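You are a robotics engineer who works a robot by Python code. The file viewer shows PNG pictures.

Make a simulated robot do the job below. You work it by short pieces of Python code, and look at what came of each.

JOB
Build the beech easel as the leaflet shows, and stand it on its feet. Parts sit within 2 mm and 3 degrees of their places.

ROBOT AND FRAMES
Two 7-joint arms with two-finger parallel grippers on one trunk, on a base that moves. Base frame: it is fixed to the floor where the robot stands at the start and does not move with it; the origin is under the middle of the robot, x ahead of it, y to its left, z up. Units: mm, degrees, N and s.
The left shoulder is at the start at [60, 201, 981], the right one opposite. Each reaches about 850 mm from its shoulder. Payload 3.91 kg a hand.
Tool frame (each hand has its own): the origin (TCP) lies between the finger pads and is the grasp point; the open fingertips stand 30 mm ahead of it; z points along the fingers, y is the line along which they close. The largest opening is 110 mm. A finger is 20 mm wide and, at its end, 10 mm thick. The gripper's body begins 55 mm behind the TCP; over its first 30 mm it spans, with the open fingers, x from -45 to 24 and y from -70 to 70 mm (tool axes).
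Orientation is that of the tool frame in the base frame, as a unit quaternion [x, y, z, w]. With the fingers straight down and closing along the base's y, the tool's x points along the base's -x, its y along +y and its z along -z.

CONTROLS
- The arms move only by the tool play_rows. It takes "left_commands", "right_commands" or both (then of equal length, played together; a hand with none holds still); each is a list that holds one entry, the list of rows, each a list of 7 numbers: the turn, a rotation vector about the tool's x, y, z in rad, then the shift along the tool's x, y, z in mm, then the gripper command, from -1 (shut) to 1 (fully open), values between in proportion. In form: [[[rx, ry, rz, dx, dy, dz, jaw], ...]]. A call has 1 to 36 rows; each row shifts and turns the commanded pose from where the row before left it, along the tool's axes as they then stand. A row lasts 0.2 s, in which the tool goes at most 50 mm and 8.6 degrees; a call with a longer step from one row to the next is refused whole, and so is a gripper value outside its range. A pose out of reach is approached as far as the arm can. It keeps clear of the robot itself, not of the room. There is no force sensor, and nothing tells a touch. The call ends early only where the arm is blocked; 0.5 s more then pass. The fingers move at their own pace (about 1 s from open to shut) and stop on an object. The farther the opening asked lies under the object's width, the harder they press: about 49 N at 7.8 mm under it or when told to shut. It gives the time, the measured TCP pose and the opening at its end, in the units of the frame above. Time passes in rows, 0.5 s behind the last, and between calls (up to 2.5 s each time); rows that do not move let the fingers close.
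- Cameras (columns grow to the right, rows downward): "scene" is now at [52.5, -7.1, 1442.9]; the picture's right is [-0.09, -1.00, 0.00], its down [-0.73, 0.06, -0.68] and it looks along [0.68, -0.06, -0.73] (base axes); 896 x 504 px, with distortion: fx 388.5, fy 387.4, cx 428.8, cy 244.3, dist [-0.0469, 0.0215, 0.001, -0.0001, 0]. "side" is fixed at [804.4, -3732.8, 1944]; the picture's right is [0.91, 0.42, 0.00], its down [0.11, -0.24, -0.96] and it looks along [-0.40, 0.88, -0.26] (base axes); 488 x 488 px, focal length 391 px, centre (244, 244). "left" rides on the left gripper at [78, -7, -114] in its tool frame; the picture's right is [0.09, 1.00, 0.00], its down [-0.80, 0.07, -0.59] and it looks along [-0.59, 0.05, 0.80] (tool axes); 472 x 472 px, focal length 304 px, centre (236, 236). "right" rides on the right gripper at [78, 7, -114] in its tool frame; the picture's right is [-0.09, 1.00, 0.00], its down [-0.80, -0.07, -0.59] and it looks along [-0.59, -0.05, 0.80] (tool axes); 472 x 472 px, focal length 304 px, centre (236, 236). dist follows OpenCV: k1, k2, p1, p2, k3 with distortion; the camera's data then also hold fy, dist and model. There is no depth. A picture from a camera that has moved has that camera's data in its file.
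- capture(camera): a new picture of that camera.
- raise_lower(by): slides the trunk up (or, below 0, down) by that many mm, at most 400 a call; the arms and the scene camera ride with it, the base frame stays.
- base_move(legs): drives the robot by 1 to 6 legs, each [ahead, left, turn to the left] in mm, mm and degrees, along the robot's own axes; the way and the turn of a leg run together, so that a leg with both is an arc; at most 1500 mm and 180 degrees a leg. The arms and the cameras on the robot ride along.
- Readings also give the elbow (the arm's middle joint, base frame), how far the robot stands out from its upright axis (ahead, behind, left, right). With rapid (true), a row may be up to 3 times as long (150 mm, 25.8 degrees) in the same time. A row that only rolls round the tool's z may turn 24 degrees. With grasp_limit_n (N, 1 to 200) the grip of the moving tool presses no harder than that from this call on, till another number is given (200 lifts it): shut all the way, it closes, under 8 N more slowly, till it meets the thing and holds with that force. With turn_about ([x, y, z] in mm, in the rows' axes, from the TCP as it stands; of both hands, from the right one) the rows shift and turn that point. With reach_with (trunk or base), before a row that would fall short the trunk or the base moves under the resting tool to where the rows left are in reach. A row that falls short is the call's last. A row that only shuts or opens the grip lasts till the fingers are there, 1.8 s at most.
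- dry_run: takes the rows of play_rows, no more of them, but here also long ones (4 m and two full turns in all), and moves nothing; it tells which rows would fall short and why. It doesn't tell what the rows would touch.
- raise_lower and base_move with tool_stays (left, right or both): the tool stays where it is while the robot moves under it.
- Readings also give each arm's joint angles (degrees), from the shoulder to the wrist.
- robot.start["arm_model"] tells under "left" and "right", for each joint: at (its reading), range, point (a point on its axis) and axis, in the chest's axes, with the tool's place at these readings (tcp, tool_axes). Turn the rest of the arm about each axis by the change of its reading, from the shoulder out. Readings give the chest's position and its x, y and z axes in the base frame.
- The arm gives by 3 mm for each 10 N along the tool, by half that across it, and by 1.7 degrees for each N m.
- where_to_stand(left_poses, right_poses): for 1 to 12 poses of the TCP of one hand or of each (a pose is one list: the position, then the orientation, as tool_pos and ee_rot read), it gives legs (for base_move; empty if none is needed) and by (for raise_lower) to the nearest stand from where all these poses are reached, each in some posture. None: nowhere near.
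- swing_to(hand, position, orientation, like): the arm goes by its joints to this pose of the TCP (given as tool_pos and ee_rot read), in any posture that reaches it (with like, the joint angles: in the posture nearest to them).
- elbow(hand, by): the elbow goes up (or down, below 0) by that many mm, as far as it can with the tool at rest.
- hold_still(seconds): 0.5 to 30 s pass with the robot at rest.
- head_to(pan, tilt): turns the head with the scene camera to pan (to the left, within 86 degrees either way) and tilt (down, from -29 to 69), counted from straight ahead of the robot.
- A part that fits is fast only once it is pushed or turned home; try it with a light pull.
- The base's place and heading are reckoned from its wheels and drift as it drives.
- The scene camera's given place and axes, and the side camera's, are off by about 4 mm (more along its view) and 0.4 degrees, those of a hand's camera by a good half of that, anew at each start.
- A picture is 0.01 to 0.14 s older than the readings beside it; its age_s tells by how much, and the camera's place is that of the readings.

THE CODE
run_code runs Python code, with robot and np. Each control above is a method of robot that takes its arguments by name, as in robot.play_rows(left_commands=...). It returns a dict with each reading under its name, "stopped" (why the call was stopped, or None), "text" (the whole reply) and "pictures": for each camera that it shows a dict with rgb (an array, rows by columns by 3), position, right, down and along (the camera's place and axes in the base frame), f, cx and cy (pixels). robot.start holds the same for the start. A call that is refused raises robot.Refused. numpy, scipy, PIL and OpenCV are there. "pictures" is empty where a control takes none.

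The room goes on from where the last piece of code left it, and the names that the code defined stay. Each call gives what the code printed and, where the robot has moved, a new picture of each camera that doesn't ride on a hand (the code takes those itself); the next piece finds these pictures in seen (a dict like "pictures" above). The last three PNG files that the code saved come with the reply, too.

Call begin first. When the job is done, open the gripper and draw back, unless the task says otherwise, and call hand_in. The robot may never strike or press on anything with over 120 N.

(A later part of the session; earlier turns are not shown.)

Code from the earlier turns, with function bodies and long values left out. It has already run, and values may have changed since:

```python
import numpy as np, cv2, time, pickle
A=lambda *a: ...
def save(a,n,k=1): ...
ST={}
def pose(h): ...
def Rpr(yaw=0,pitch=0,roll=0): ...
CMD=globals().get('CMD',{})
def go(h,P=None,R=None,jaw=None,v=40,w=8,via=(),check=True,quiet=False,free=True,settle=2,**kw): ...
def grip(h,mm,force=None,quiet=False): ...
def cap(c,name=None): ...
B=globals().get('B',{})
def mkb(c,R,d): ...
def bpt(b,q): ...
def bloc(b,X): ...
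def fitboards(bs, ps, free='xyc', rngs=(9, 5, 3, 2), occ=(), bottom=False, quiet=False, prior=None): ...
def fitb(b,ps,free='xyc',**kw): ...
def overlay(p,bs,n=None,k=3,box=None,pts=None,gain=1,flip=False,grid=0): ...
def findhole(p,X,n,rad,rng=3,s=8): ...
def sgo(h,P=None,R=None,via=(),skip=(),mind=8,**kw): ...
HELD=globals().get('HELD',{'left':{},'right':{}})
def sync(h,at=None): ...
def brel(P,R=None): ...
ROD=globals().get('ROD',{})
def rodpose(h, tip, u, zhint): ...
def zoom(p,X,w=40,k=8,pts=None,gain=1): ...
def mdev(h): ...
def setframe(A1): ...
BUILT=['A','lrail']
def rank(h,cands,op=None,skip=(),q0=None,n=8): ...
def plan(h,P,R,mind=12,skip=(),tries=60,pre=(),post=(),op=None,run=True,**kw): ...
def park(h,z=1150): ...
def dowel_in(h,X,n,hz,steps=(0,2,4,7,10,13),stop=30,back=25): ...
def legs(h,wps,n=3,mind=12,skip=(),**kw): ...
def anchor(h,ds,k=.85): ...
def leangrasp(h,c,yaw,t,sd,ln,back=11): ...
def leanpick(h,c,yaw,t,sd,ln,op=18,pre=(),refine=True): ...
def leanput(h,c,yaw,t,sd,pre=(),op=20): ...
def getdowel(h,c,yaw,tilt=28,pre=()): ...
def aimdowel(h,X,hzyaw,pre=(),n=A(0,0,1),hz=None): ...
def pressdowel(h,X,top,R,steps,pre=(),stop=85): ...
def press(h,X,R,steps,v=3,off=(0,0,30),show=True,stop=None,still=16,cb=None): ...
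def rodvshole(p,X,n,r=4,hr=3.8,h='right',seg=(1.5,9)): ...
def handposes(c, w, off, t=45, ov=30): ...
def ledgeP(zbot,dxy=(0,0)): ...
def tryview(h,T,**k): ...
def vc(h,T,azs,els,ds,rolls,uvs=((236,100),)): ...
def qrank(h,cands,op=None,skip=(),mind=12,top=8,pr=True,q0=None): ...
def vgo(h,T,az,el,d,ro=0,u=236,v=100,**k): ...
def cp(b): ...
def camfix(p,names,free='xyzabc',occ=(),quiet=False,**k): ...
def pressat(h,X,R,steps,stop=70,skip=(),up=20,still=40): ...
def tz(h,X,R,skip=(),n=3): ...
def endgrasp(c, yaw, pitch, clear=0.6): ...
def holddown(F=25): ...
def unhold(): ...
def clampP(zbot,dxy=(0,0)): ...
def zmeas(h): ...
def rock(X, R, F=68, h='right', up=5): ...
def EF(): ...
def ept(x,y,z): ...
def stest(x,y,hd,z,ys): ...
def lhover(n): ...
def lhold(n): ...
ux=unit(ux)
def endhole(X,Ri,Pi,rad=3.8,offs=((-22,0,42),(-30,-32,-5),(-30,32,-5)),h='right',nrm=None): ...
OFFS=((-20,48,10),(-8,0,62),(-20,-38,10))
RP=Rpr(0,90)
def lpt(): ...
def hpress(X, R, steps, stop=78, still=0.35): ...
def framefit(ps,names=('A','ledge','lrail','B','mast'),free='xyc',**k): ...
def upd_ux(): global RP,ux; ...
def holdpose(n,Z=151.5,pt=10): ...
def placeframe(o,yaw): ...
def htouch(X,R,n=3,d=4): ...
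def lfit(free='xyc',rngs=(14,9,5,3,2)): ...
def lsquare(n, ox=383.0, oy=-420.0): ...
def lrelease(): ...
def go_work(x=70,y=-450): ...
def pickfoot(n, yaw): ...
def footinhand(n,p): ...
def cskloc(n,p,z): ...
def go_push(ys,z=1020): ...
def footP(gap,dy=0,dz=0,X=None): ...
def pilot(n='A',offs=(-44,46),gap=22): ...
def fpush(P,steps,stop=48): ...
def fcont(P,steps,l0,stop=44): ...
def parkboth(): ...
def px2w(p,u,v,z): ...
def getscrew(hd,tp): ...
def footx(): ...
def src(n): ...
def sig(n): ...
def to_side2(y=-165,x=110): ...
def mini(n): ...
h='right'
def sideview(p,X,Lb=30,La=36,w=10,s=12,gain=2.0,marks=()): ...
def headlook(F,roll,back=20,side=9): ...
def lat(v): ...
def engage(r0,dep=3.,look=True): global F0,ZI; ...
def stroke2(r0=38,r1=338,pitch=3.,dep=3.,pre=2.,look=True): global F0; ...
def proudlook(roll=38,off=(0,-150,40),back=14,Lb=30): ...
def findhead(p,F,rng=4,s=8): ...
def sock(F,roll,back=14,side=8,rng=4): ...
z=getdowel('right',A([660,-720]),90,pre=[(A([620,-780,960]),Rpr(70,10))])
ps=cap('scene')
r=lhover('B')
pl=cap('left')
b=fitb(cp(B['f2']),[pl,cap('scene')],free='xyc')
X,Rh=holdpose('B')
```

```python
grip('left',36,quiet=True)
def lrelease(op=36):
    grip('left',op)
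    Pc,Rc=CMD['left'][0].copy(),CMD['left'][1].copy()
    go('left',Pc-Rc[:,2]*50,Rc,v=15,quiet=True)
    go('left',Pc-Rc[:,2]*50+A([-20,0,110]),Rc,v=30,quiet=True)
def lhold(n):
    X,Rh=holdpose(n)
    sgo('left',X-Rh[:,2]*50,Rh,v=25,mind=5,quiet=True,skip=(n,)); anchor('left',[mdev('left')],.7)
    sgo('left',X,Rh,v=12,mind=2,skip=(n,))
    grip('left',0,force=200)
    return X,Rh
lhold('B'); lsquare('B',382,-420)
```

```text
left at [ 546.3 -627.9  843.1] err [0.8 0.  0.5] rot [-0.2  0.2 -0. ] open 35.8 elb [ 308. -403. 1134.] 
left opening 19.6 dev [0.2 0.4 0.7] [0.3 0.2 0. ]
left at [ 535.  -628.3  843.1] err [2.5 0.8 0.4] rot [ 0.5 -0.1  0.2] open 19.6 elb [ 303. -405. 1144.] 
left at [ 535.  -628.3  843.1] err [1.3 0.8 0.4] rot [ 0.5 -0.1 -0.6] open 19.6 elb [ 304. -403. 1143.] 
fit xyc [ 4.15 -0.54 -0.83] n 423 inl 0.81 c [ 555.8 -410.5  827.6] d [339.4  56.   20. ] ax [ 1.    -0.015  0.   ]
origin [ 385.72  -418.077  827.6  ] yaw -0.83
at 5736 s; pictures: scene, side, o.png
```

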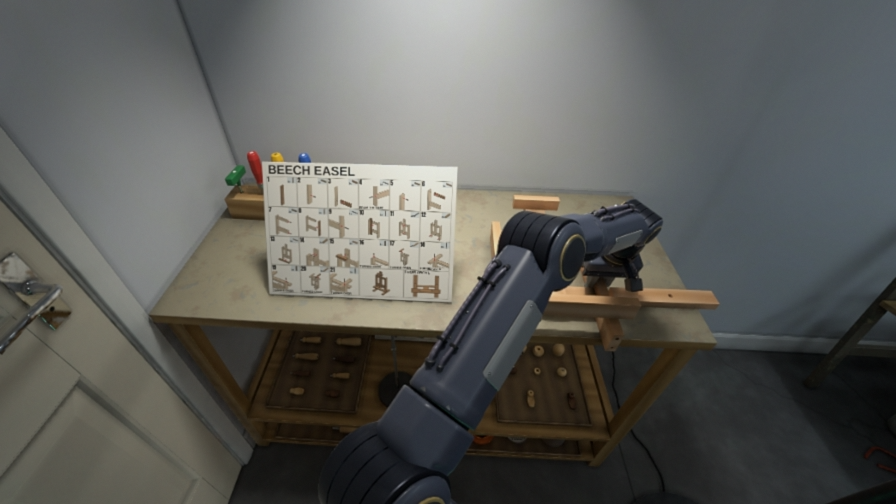

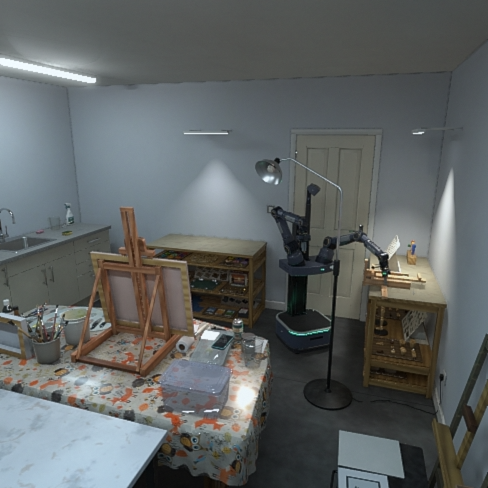

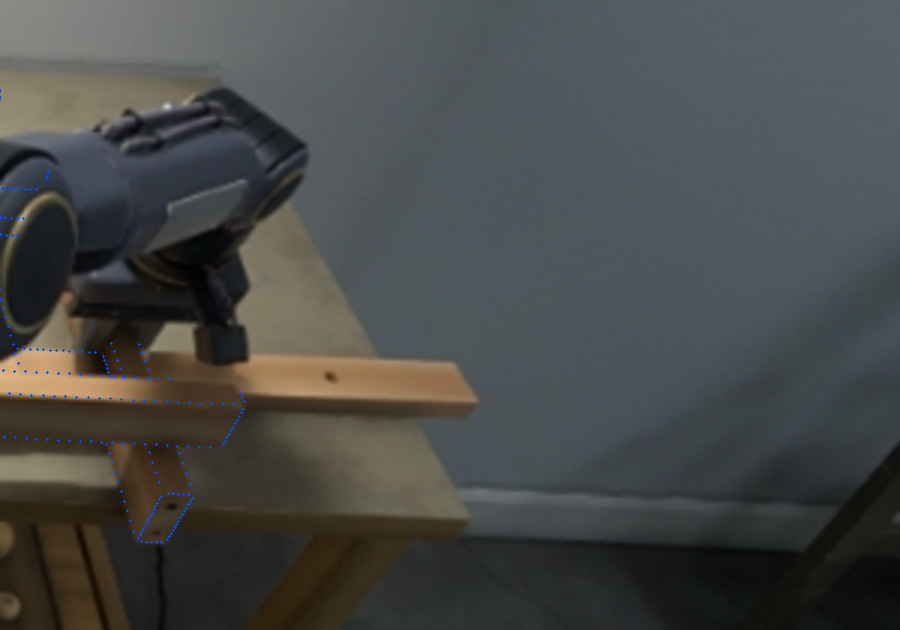

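```python
Xe=ept(209.3,-15,0); Pi,Ri=rodpose('right',Xe-ux*5,ux,(0,0,-1)); print(Xe,Pi,Ri.round(2))
_=plan('right',Pi+A([-60,0,40]),Ri,mind=20); print(ST['right_joint angles'])
Y,rs=endhole(Xe,Ri,Pi,offs=OFFS); print(Y-Xe)
```

```text
[ 382.688 -627.355  842.6  ] [ 342.438 -626.772  869.783] [[-0.88  0.01  0.47]
 [ 0.01  1.   -0.01]
 [-0.47  0.   -0.88]]
plan right try 0 {}
[-23.5, 54.2, 16.7, 83.3, -39.7, 33.4, 9.3]
   (-20, 48, 10) [ 382.7  -626.85  842.48] 3.6 0.41
   (-8, 0, 62) [ 382.7  -626.85  842.72] 3.6 0.36
   (-20, -38, 10) [ 382.68 -628.1   842.22] 3.6 0.39
hole [ 383.41 -627.33  841.94]
[ 0.726  0.028 -0.661]
at 5743 s; pictures: scene, side, z.png
```

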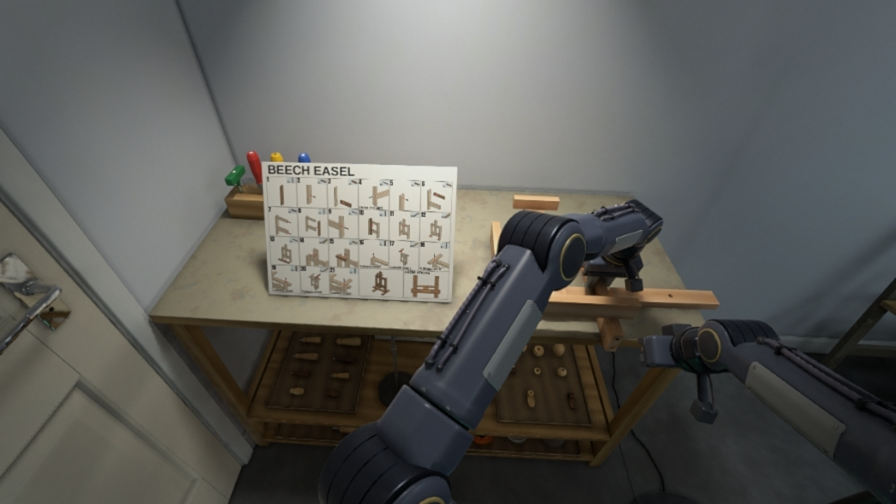

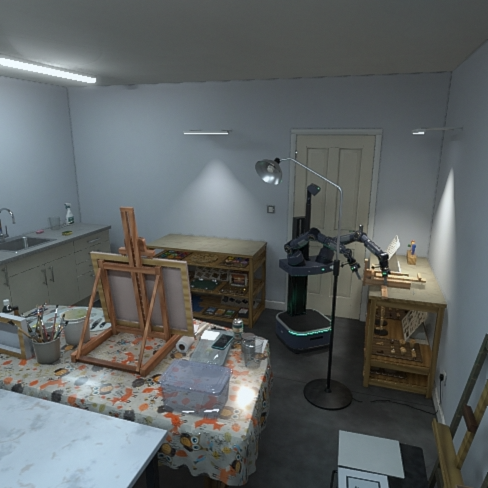

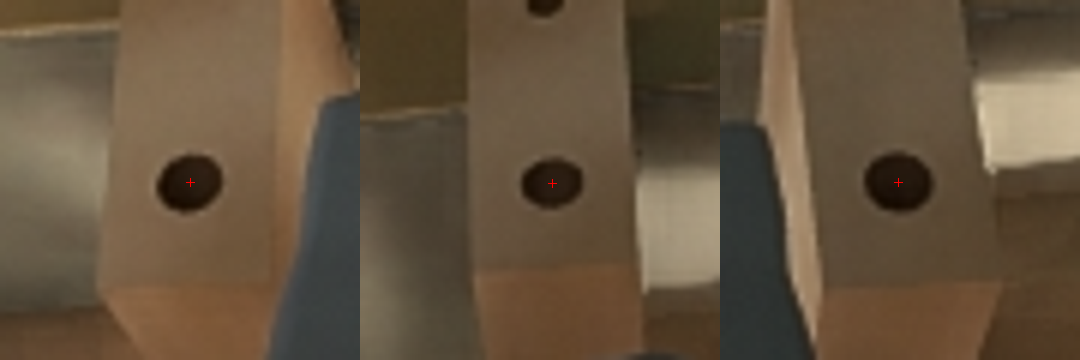

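```python
Pi,Ri=rodpose('right',Y-ux*14,ux,(0,0,-1)); sgo('right',Pi,Ri,v=15,quiet=True,mind=4)
l0=lpt()
went,Pi,Ri=dowel_in('right',Y,-ux,(0,0,-1),steps=(0,2,4,7,10,14),stop=26); print(lpt()-l0)
p=cap('right'); save(zoom(p,Y,50,8,pts=[Y],gain=1.5),'z.png')
```

```text
cmd 0.0 went -0.4 F~3 lat [-0.  -0.2 -0.2] rot [ 0.  -0.1 -0.2] 6.2
cmd 2.0 went 1.7 F~1 lat [0.  0.4 0.6] rot [ 0.  -0.2 -0.2] 6.2
cmd 4.0 went 2.9 F~5 lat [0.  0.4 0.9] rot [ 0.   0.  -0.2] 6.2
cmd 7.0 went 4.3 F~16 lat [0.  0.2 0.4] rot [ 0.1  0.2 -0.2] 6.2
cmd 10.0 went 6.4 F~21 lat [0.  0.2 0.5] rot [ 0.   0.4 -0.2] 6.2
cmd 14.0 went 9.2 F~27 lat [-0.  -0.5  0.8] rot [ 0.   0.7 -0.3] 6.2
went 9.2 dev [-0.8 -0.6  0.9] [-0.   0.2 -0.3]
[ 1.082 -0.097  0.25 ]
at 5751 s; pictures: scene, side, z.png
```

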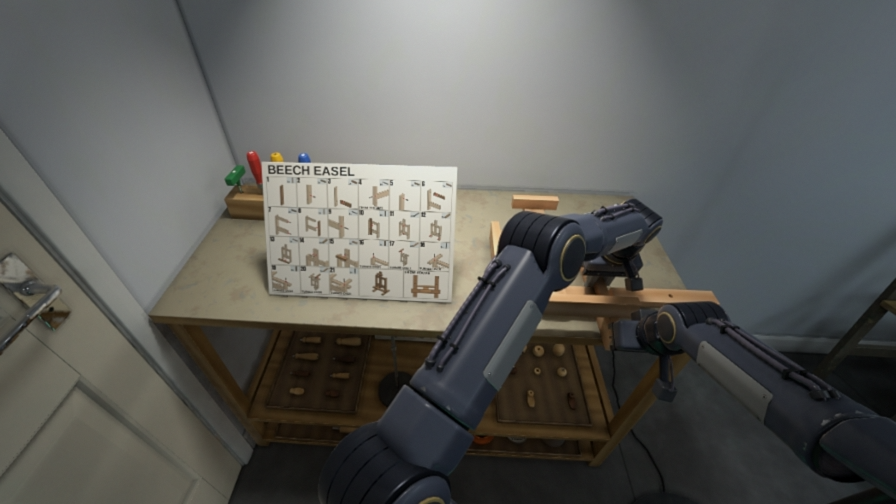

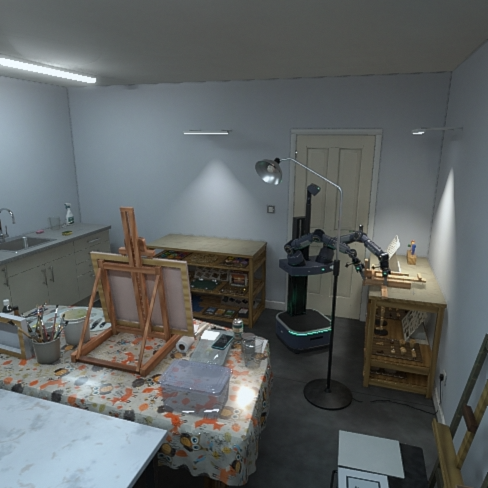

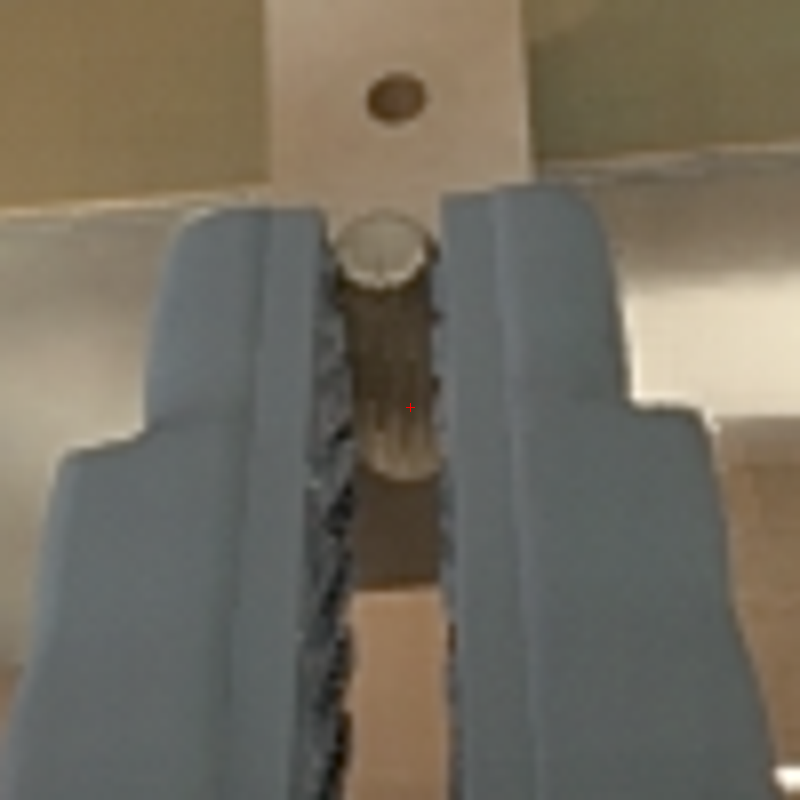

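```python
grip('right',22); HELD['right']={}; B.pop('rod',None)
Pc,Rc=CMD['right']; go('right',Pc-ux*35+A([0,0,8]),Rc,v=12,quiet=True)
print([k for k in B])
Y2=Y+(lpt()-l0)*A([1,1,0])
_=plan('right',Y2-ux*75+A([0,-45,0]),RP,mind=15); anchor('right',[mdev('right')],.6)
p=cap('right'); U=ux.copy()
save(sideview(p,Y2,Lb=34,La=12,w=9,s=14,gain=1.6,marks=[Y2]),'z.png'); save(zoom(p,Y2,50,8,pts=[Y2,Y2-ux*22],gain=1.5),'r.png'); print(ST['right_joint angles'])
```

```text
right opening 21.9 dev [ 1.4  0.6 -0.6] [-0.   0.2 -0.3]
['A', 'mast', 'lrail', 'f1', 'B', 'f2', 'ledge', 'clamp', 'urail']
plan right try 0 {}
[-24.6, 77.1, -12.3, 91.3, -31.5, -70.1, 3.8]
at 5756 s; pictures: scene, side, z.png, r.png
```

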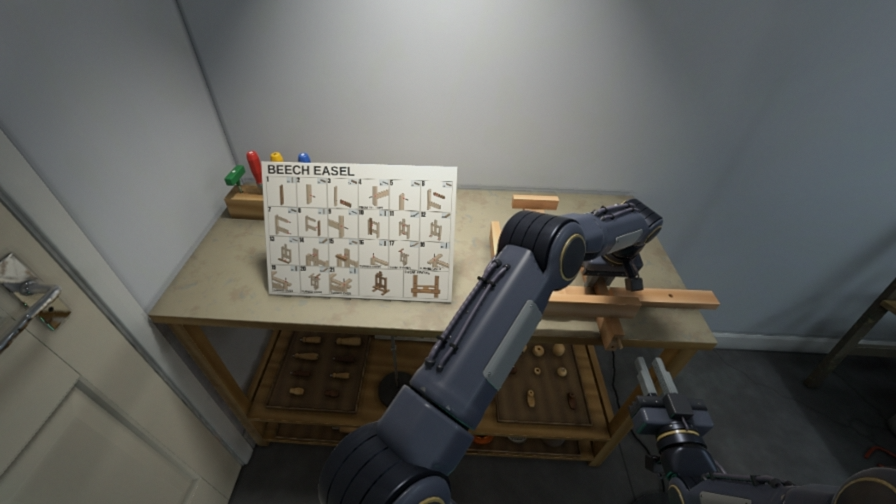

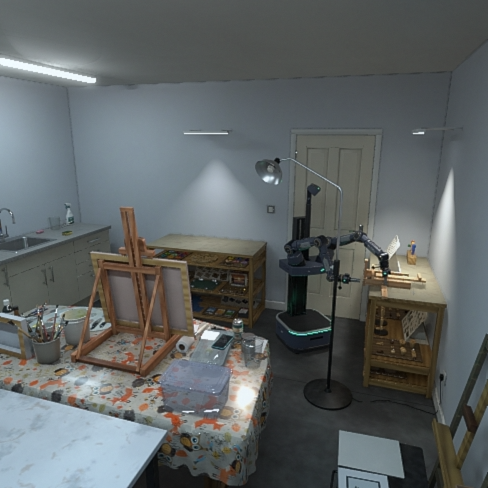

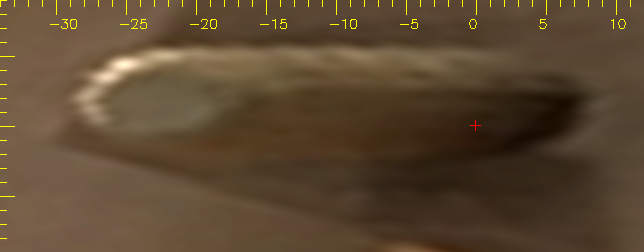

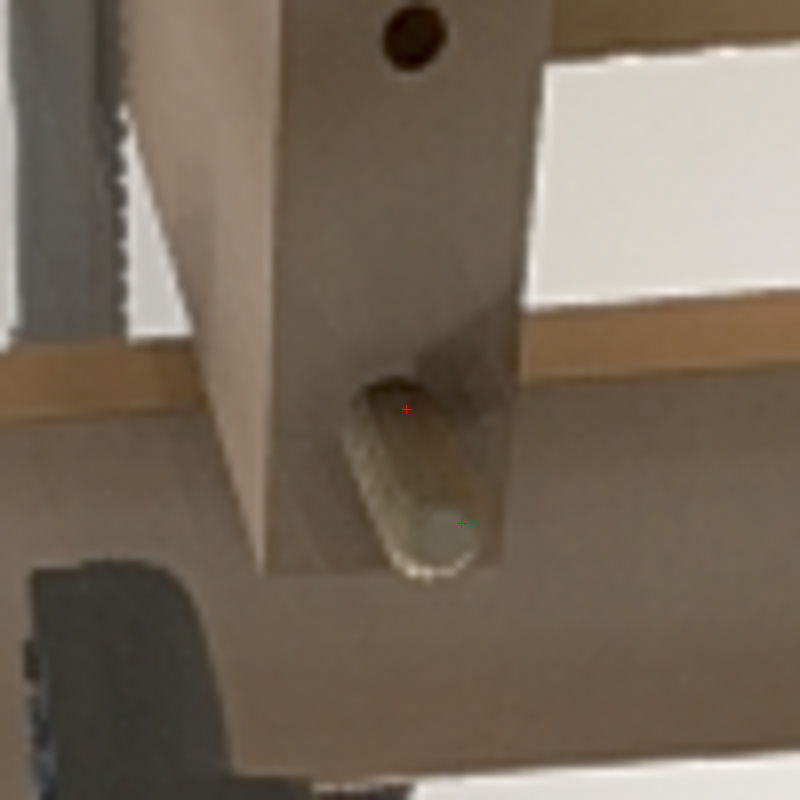

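```python
grip('right',0,force=200,quiet=True)
Xd=Y2+A([0,-1.0,.3])
sgo('right',Xd-ux*(23+30+15),RP,v=15,quiet=True,mind=8)
out=hpress(Xd-ux*23,RP,(0,4,8,12,16,20,24,28,32,35,38,41),stop=54)
```

```text
cmd 0 went 0.8 F~-3 left -0.1 net 0.9 lat [0.  1.7] Llat [0. 0.] Lrot [ 0.5 -0.1 -0.1]
cmd 4 went 1.0 F~10 left -0.0 net 1.0 lat [-0.2  1.6] Llat [0. 0.] Lrot [ 0.5 -0.1 -0.1]
cmd 8 went 3.1 F~16 left 1.1 net 2.0 lat [-1.5 -0.3] Llat [-0.6  0.1] Lrot [ 0.4 -0.1  0.2]
cmd 12 went 5.9 F~20 left 2.8 net 3.1 lat [-0.9  0.2] Llat [-0.3 -0. ] Lrot [ 0.4 -0.2  0.3]
cmd 16 went 8.1 F~26 left 4.2 net 3.9 lat [-1.2  0.3] Llat [0.7 0.2] Lrot [ 0.4 -0.2  0.6]
cmd 20 went 11.3 F~29 left 5.4 net 5.8 lat [-1.7  0.5] Llat [ 1.1 -0.6] Lrot [ 0.4 -0.3  0.7]
cmd 24 went 13.9 F~34 left 6.9 net 7.0 lat [-1.7  0.1] Llat [ 1.2 -0.1] Lrot [ 0.4 -0.3  1. ]
cmd 28 went 16.6 F~38 left 8.2 net 8.4 lat [-2.   0.4] Llat [ 2.2 -0.2] Lrot [ 0.3 -0.4  1.2]
cmd 32 went 19.6 F~41 left 8.1 net 11.5 lat [-1.4  0.9] Llat [ 2.5 -0.3] Lrot [ 0.4 -0.4  1.3]
cmd 35 went 21.5 F~45 left 9.8 net 11.7 lat [-2.8  0.4] Llat [ 3.2 -0.4] Lrot [ 0.4 -0.7  1.5]
cmd 38 went 24.1 F~46 left 10.5 net 13.5 lat [-2.9  0.5] Llat [ 3.5 -0.5] Lrot [ 0.3 -1.   1.7]
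cmd 41 went 25.6 F~51 left 12.7 net 12.9 lat [-3.2  1.1] Llat [4.  0.1] Lrot [ 0.4 -1.   1.8]
at 5771 s; pictures: scene, side
```

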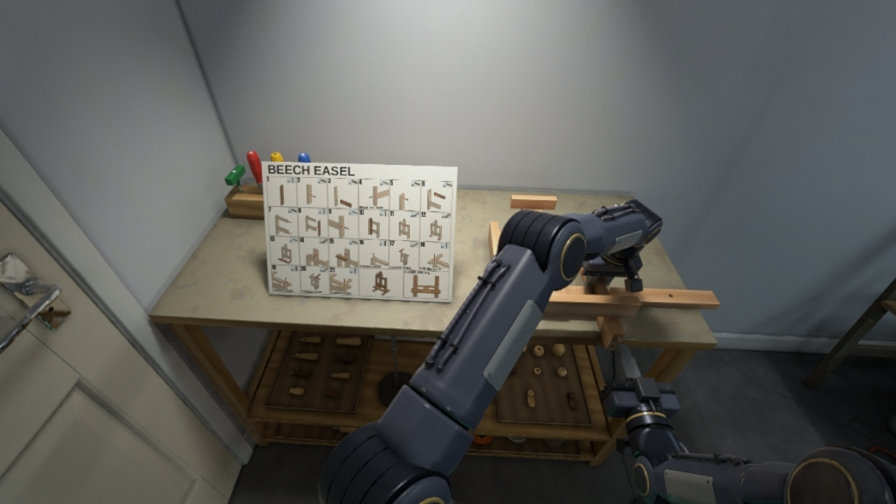

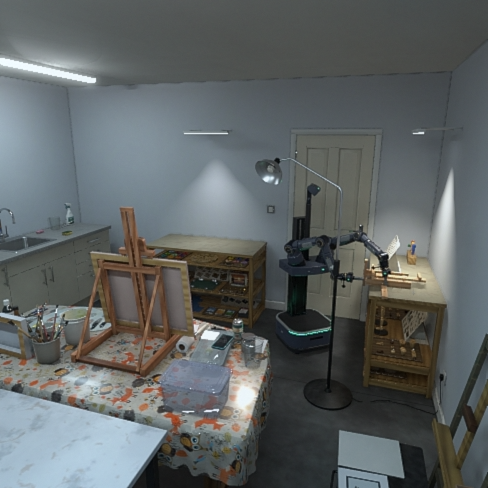

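```python
lfit(); Xd=ept(209.3,-15,0)
out=hpress(Xd-ux*10,RP,(0,10,20,26,30,33,36),stop=56)
lfit(); Xd=ept(209.3,-15,0)
go('right',Xd-ux*(30+30),RP,v=10,quiet=True)
a=htouch(Xd-ux*9.5,RP)
Xf=ept(209.3,10,0)
go('right',Xf-ux*(30+25),RP,v=10,quiet=True)
b_=htouch(Xf,RP); print('proud',9.5+b_-a)
```

```text
fit xyc [-1.14  1.98  1.22] n 442 inl 0.79 c [ 554.7 -408.6  827.6] d [339.4  56.   20. ] ax [1.    0.007 0.   ]
origin [ 384.781 -419.704  827.6  ] yaw 0.39
cmd 0 went -1.5 F~5 left -0.1 net -1.4 lat [-0.4 -0.2] Llat [-0. -0.] Lrot [ 0.6 -0.9  0.3]
cmd 10 went 1.5 F~28 left 2.6 net -1.2 lat [-1.6 -0.9] Llat [-0.  -0.4] Lrot [ 0.5 -0.9  0.7]
cmd 20 went 7.6 F~41 left 7.9 net -0.3 lat [-2.5 -0.7] Llat [ 1.7 -0.6] Lrot [ 0.6 -1.   1.4]
cmd 26 went 11.2 F~49 left 11.2 net -0.0 lat [-1.4 -0.5] Llat [ 2.9 -0.9] Lrot [ 0.4 -1.3  1.9]
cmd 30 went 13.4 F~55 left 12.0 net 1.4 lat [-2.6 -1.5] Llat [ 3.4 -0.8] Lrot [ 0.5 -1.5  1.9]
cmd 33 went 15.6 F~58 left 13.8 net 1.8 lat [-3.2 -1. ] Llat [ 5.2 -0.4] Lrot [ 0.6 -1.9  2.2]
None
fit xyc [ 2.73 -0.21 -0.06] n 435 inl 0.79 c [ 557.4 -408.8  827.6] d [339.4  56.   20. ] ax [1.    0.006 0.   ]
origin [ 387.495 -419.746  827.6  ] yaw 0.33
[-1.18 -0.81 -1.15] -1.05
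right at [ 354.7 -628.2  818.1] err [0.1 1.  0.5] rot [ 0.4  0.2 -0.5] open 0.0 elb [  21. -618. 1105.] DEVIATES
right at [ 354.2 -629.   817.5] err [-0.5  0.2 -0.1] rot [ 0.3  0.1 -0.4] open 0.0 elb [  22. -615. 1105.] DEVIATES
[ 0.15 -0.86 -0.23] -0.32
proud 10.229669645791901
at 5795 s; pictures: scene, side, o.png
```

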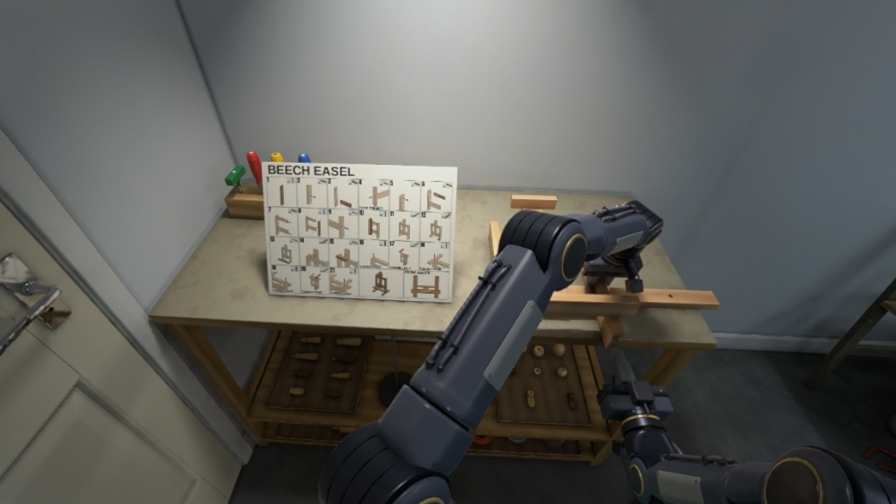

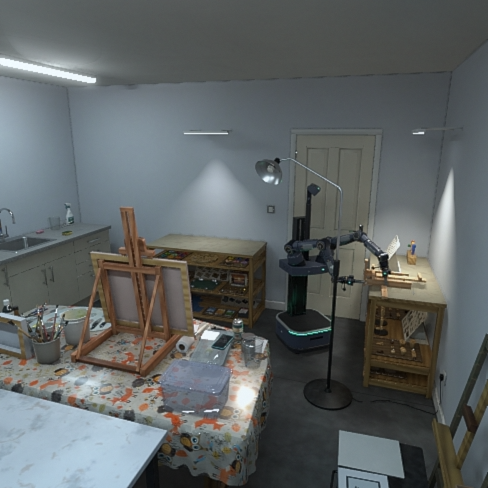

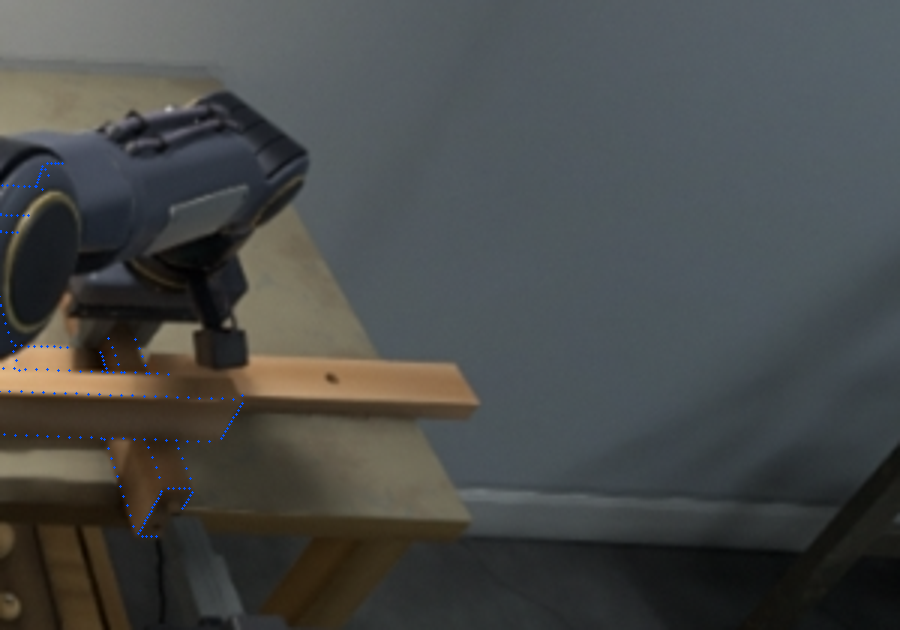

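```python
go('right',CMD['right'][0]-ux*60,RP,v=20,quiet=True)
B['dow']=mkb(ept(209.3,-15,-5),np.eye(3),(10,8,8))
lrelease(); parkboth(); go_work(60,-450)
ps=cap('scene'); r=fitboards([cp(B[k]) for k in BUILT],[ps],free='xyc'); setframe(r[0]); upd_ux(); overlay(ps,r,'o.png',k=3); print(EF()[0],ux)
B['f2']=fitb(cp(B['f2']),[ps],free='xyc')
```

```text
left opening 35.8 dev [ 0.2 -0.4  1.3] [-0.4  0.   0.3]
plan left try 0 {}
left home None [-9.1, -9.2, 13.0, 92.3, -20.3, 94.3, 18.1]
plan right try 0 {}
plan right try 0 {}
right home None [-12.8, -9.7, 8.8, 92.8, -20.8, 94.1, 18.0]
base (array([  58.4, -451.2]), np.float64(-0.06), 1130.9)
register n 273 shift [-1.72  4.82  0.3 ] med res 0.24
register n 271 shift [-0.01  0.01 -0.  ] med res 0.23
(array([  56.7, -446.4]), np.float64(0.24), 1130.9)
fit xyc [-2.43  1.86 -0.61] n 679 inl 0.95 c [ 555.  -406.9  827.6] d [339.4  56.   20. ] ax [ 1.    -0.005  0.   ]
[ 384.963 -416.082  827.6  ] [ 1.    -0.005  0.   ]
fit xyc [-0.93  2.53  0.06] n 108 inl 0.98 c [ 521.6 -783.2  809.8] d [237.6  40.   20. ] ax [-0.002  1.     0.001]
at 5825 s; pictures: scene, side
```

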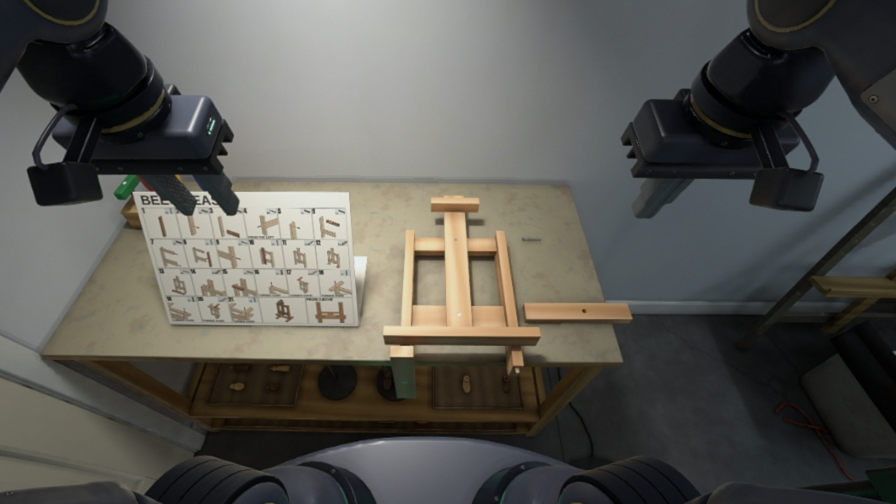

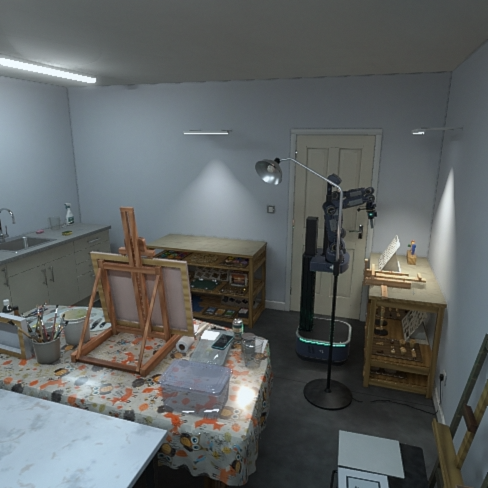

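```python
B['dow']=mkb(ept(209.3,-15,-5),np.eye(3),(10,8,8))
pickfoot('f2',90); print(ST['right_opening'])
p=cap('right'); hb=HELD['right']['f2']; lc=cskloc('f2',p,hb['c'][2])
```

```text
plan right try 0 {}
fit xyc [ 0.27 -2.86 -0.16] n 74 inl 1.0 c [ 521.9 -786.1  809.8] d [237.6  40.   20. ] ax [0.001 1.    0.001]
csk [-13.125   0.127   9.999]
right at [ 521.8 -769.3  832.5] err [-0.1 -0.1 -0.3] rot [ 0.1 -0.3  0. ] open 58.2 elb [ 367. -787. 1310.] 
right opening 39.5 dev [-0.1 -0.  -0.5] [-0.   0.1  0. ]
{'f2': {'c': array([15.015,  0.105, 22.936]), 'R': array([[-1.   , -0.   ,  0.   ],
       [-0.   ,  1.   , -0.001],
       [-0.   , -0.001, -1.   ]]), 'd': array([237.6 ,  40.05,  20.  ])}}
39.5
csk [29.75   0.125 12.936] 5.000000000000001 0.24533475766679624
at 5838 s; pictures: scene, side, o.png, z.png
```

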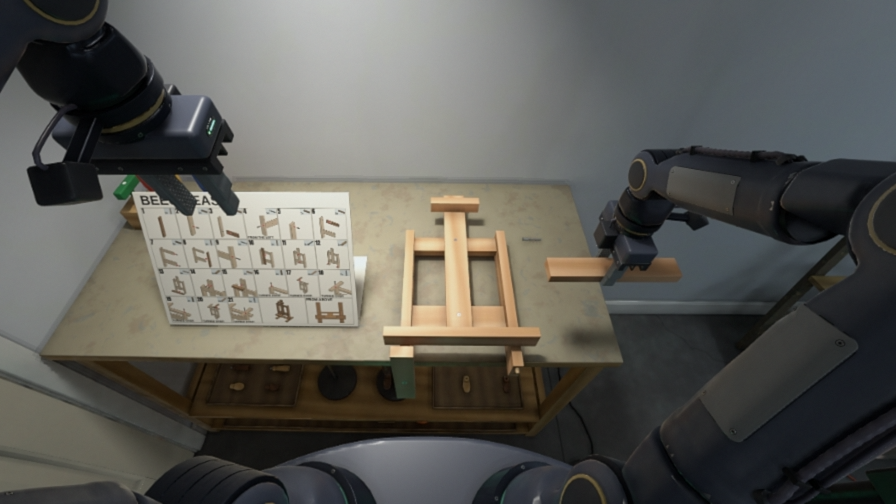

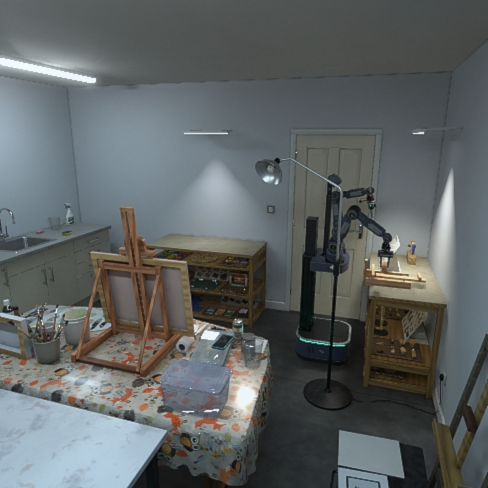

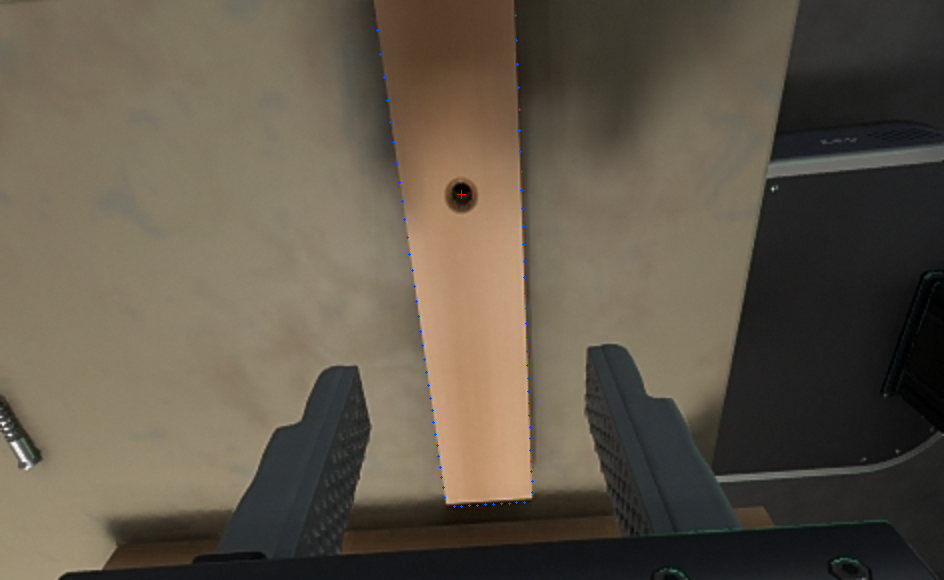

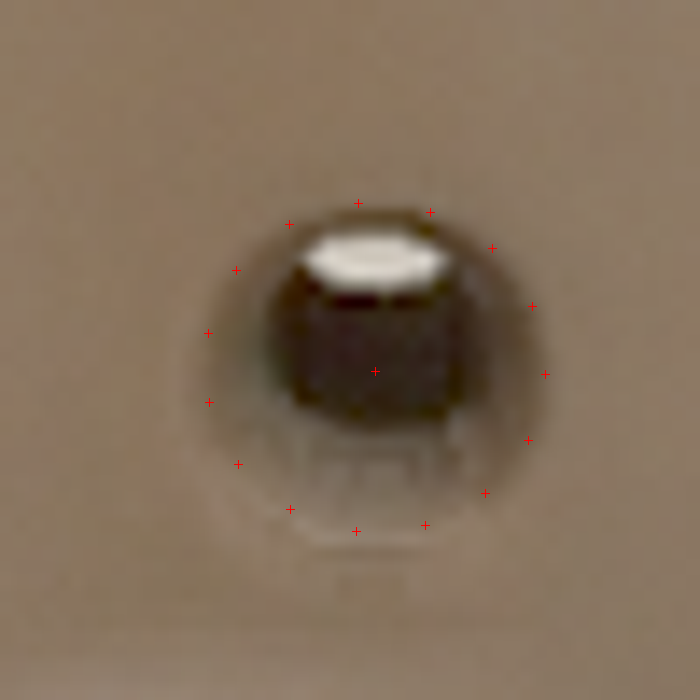

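```python
HELD['right']['f2']['c']=A([14.4,0,22.9])
Pq,Rq=A([440,-600,1130.]),Rpr(85,80)
_=plan('right',Pq,Rq,mind=40); sync('right'); print(ST['right_joint angles'])
Xh=Pq+Rq@A([14.4,0,32.9])
_=qrank('left',vc('left',Xh,(-95,-80),(0,15),(220,260),(0,180,30),((236,100),)),mind=35,top=6)
```

```text
plan right try 0 {}
[38.3, 21.5, 17.7, 116.7, 53.5, 74.0, -137.5]
(-95, 0, 220, 0, 236, 100) 49 {'f2': (49, 'hand'), 'ohand': (63, 'hand'), 'leaflet': (147, 'hand')} [-2, 29, 9, 111, 66, 61, -130]
(-95, 0, 220, 180, 236, 100) 45 {'f1': (45, 'hand'), 'rib2': (58, 'hand'), 'f2': (69, 'hand')} [2, 57, 1, 112, 83, 83, 13]
(-95, 0, 220, 30, 236, 100) 48 {'f2': (48, 'hand'), 'ohand': (61, 'hand'), 'leaflet': (149, 'hand')} [7, 25, 20, 121, 73, 52, -167]
(-95, 0, 260, 0, 236, 100) 89 {'f2': (89, 'hand'), 'ohand': (102, 'hand'), 'leaflet': (136, 'hand')} [3, 27, 8, 110, 62, 66, -129]
(-95, 0, 260, 180, 236, 100) 50 {'rib2': (50, 'hand'), 'f1': (53, 'hand'), 'leaflet': (68, 'hand')} [8, 54, 1, 112, 77, 85, 15]
(-95, 0, 260, 30, 236, 100) 87 {'f2': (87, 'hand'), 'ohand': (100, 'hand'), 'leaflet': (141, 'hand')} [14, 23, 20, 121, 67, 58, -165]
18 of 24
at 5841 s; pictures: scene, side
```

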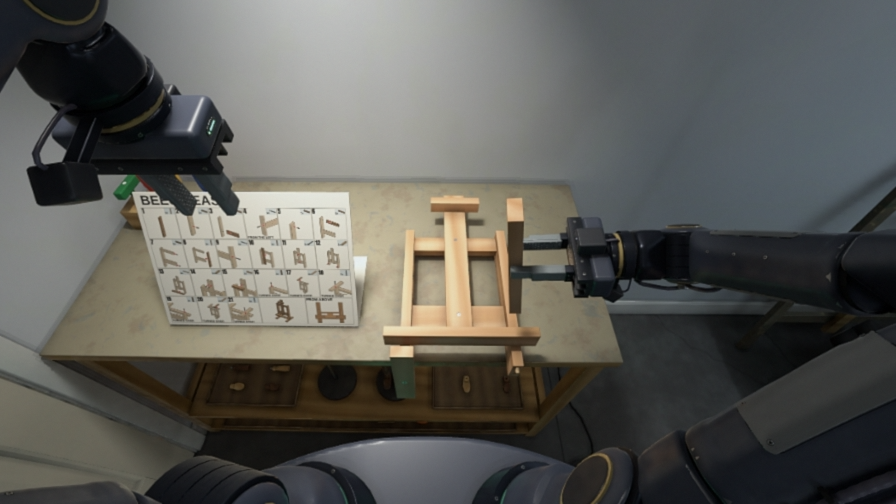

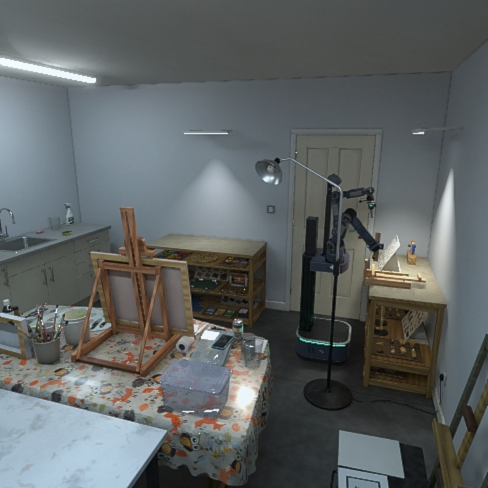

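```python
pl=vgo('left',Xh,-95,0,240,0,236,100); sync('right'); b=B['f2']
n_=-b['R'][:,2]
r1=findhole(pl,bpt(b,[15,0,-10]),n_,3.9,rng=6); r2=findhole(pl,bpt(b,[-15,0,-10]),n_,3.6,rng=6)
print(bloc(b,r1[0]),r1[1:3],bloc(b,r2[0]),r2[1:3])
overlay(pl,[b],'o.png',k=2,pts=[r1[0],r2[0]],gain=1.4)
```

```text
plan left try 0 {}
[ 15.376  -2.    -10.   ] (np.float64(3.3), np.float64(0.4079107249244867)) [-13.624  -2.124 -10.   ] (np.float64(3.6000000000000005), np.float64(0.2899884173322995))
at 5845 s; pictures: scene, side, o.png
```

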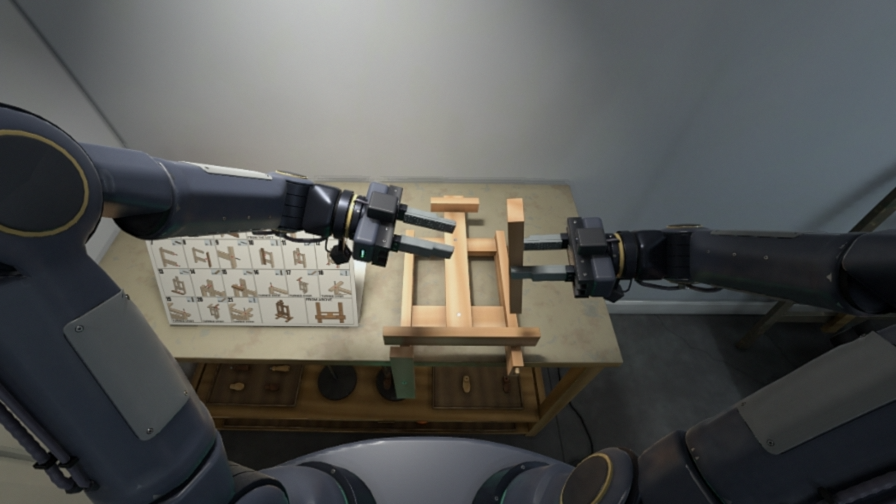

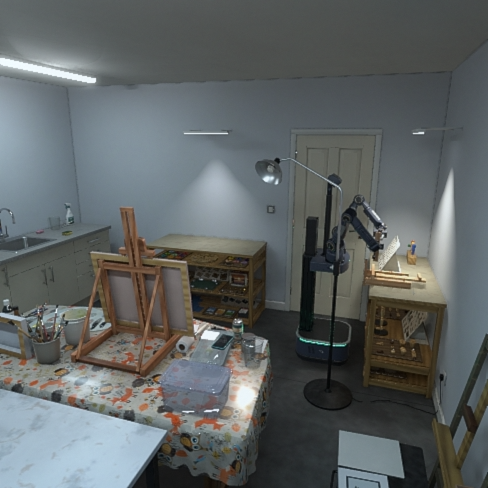

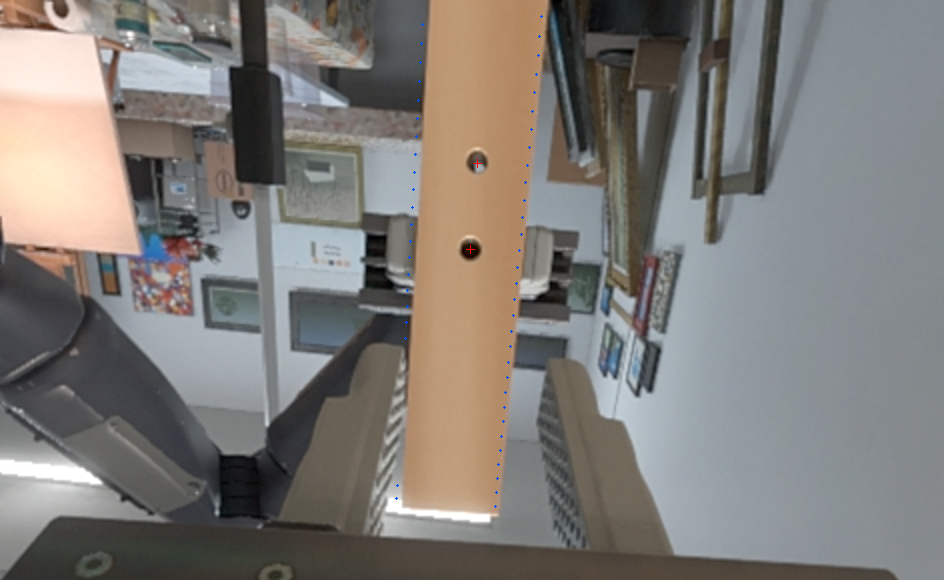

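```python
park('left')
_=plan('right',*brel([400,-260,1250],Rpr(0,25)),mind=40); print(ST['right_joint angles'],ST['right_opening'])
go_push(-629); sync('right')
ps=cap('scene'); r=fitboards([cp(B[k]) for k in BUILT],[ps],free='xyc'); setframe(r[0]); upd_ux(); print(EF()[0],ux)
r=lhover('B'); setframe(r[0]); upd_ux(); print(EF()[0],ux)
```

```text
left home None [-8.1, -10.7, 6.3, 113.0, -21.5, 73.9, 17.9]
plan right try 0 {}
[60.8, -19.4, 54.6, 103.8, -1.0, 60.4, -8.0] 39.5
base (array([-153.6, -295.5]), np.float64(-51.66), 1129.9)
plan left try 0 {}
register n 221 shift [ 3.58 -1.9  -0.55] med res 0.1
register n 220 shift [ 0.03 -0.08  0.01] med res 0.06
(array([-150. , -297.5]), np.float64(-52.2), 1022.3)
fit xyc [ 0.93 -0.48 -0.02] n 619 inl 0.95 c [ 555.9 -407.4  827.6] d [339.4  56.   20. ] ax [ 1.    -0.005  0.   ]
[ 385.885 -416.492  827.6  ] [ 1.    -0.005  0.   ]
plan left try 0 {}
fit xyc [-0.32 -0.4   0.04] n 276 inl 0.99 c [ 555.6 -407.8  827.6] d [339.4  56.   20. ] ax [ 1.    -0.005  0.   ]
[ 385.576 -417.014  827.6  ] [ 1.    -0.005  0.   ]
at 5871 s; pictures: scene, side, o.png
```

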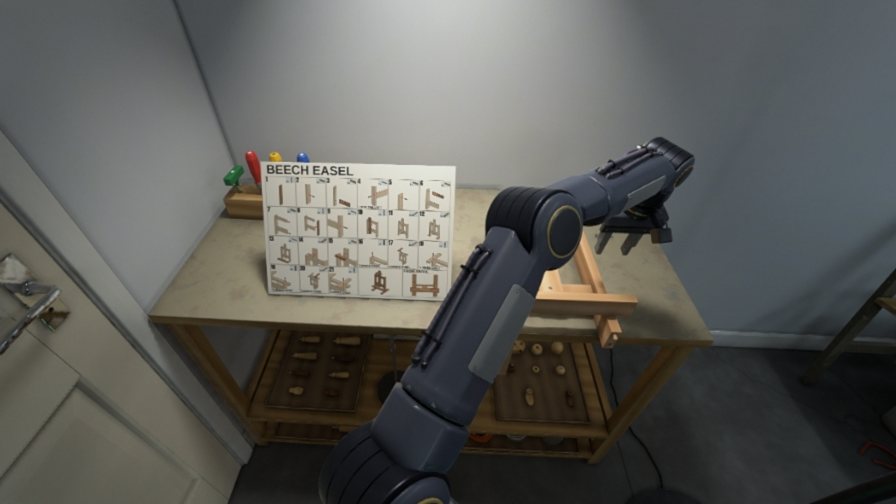

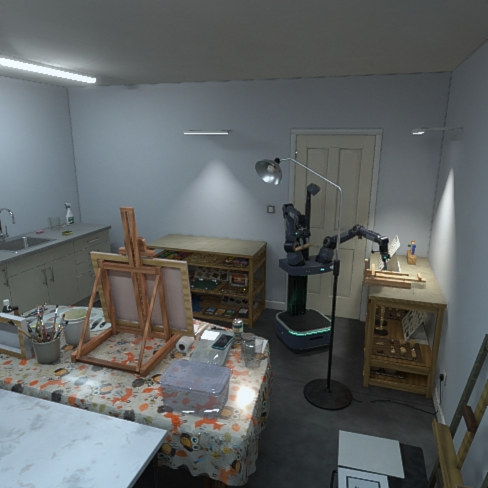

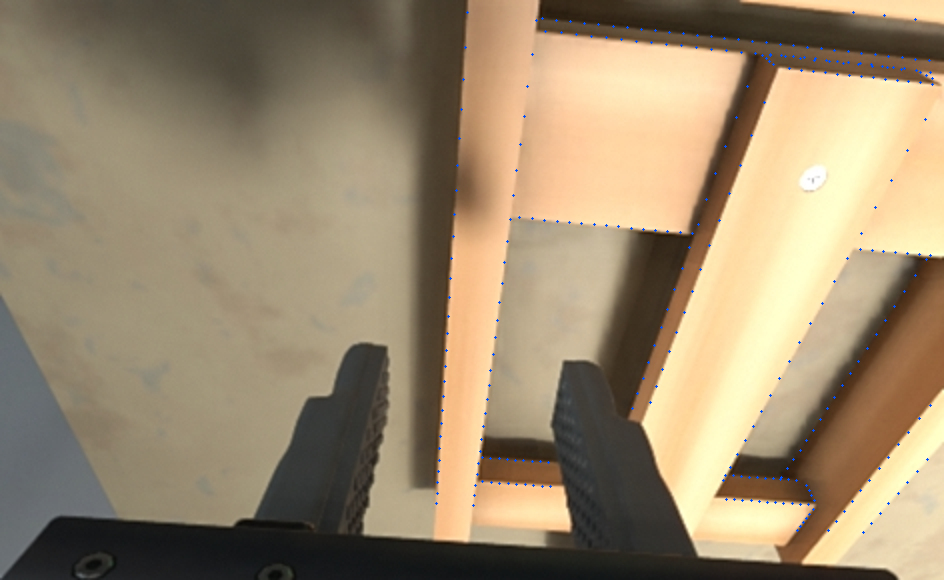

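```python
grip('left',38,quiet=True); lhold('B'); lfit()
B['dow']=mkb(ept(209.3,-15,-5),np.eye(3),(10,8,8))
Xd=ept(209.3,-15,0)
w=plan('right',footP(70,X=Xd),RP,mind=25,run=False); legs('right',w,1,mind=20); print(ST['right_joint angles'],ST['right_opening'])
Yp=pilot('B')
```

```text
left at [ 536.1 -626.5  842.6] err [-0.1  0.5 -0. ] rot [ 0.2 -0.2  0. ] open 37.8 elb [ 313. -391. 1137.] 
left opening 19.3 dev [-0.4  0.2  0.2] [ 0.3 -0.1  0. ]
fit xyc [0.45 0.2  0.05] n 408 inl 0.81 c [ 556.1 -407.6  827.6] d [339.4  56.   20. ] ax [ 1.    -0.004  0.   ]
origin [ 386.036 -416.962  827.6  ] yaw -0.21
plan right try 5 {}
[-4.9, 13.3, 6.9, 129.9, -35.7, -16.8, 8.7] [-312. -595. 1332.] {}
[-14.6, 76.3, 3.4, 99.0, -35.0, -68.7, -13.1] [ -39. -688. 1126.] {}
[-14.6, 76.3, 3.4, 99.0, -35.0, -68.7, -13.1] 39.5
   -44 [ 385.27 -624.76  813.48] 2.3000000000000003 0.44
   46 [ 385.27 -623.89  812.85] 2.1 0.5
pilot [ 386.03 -624.37  813.4 ] model [ 385.26 -626.26  812.6 ]
at 5885 s; pictures: scene, side, o.png, z.png
```

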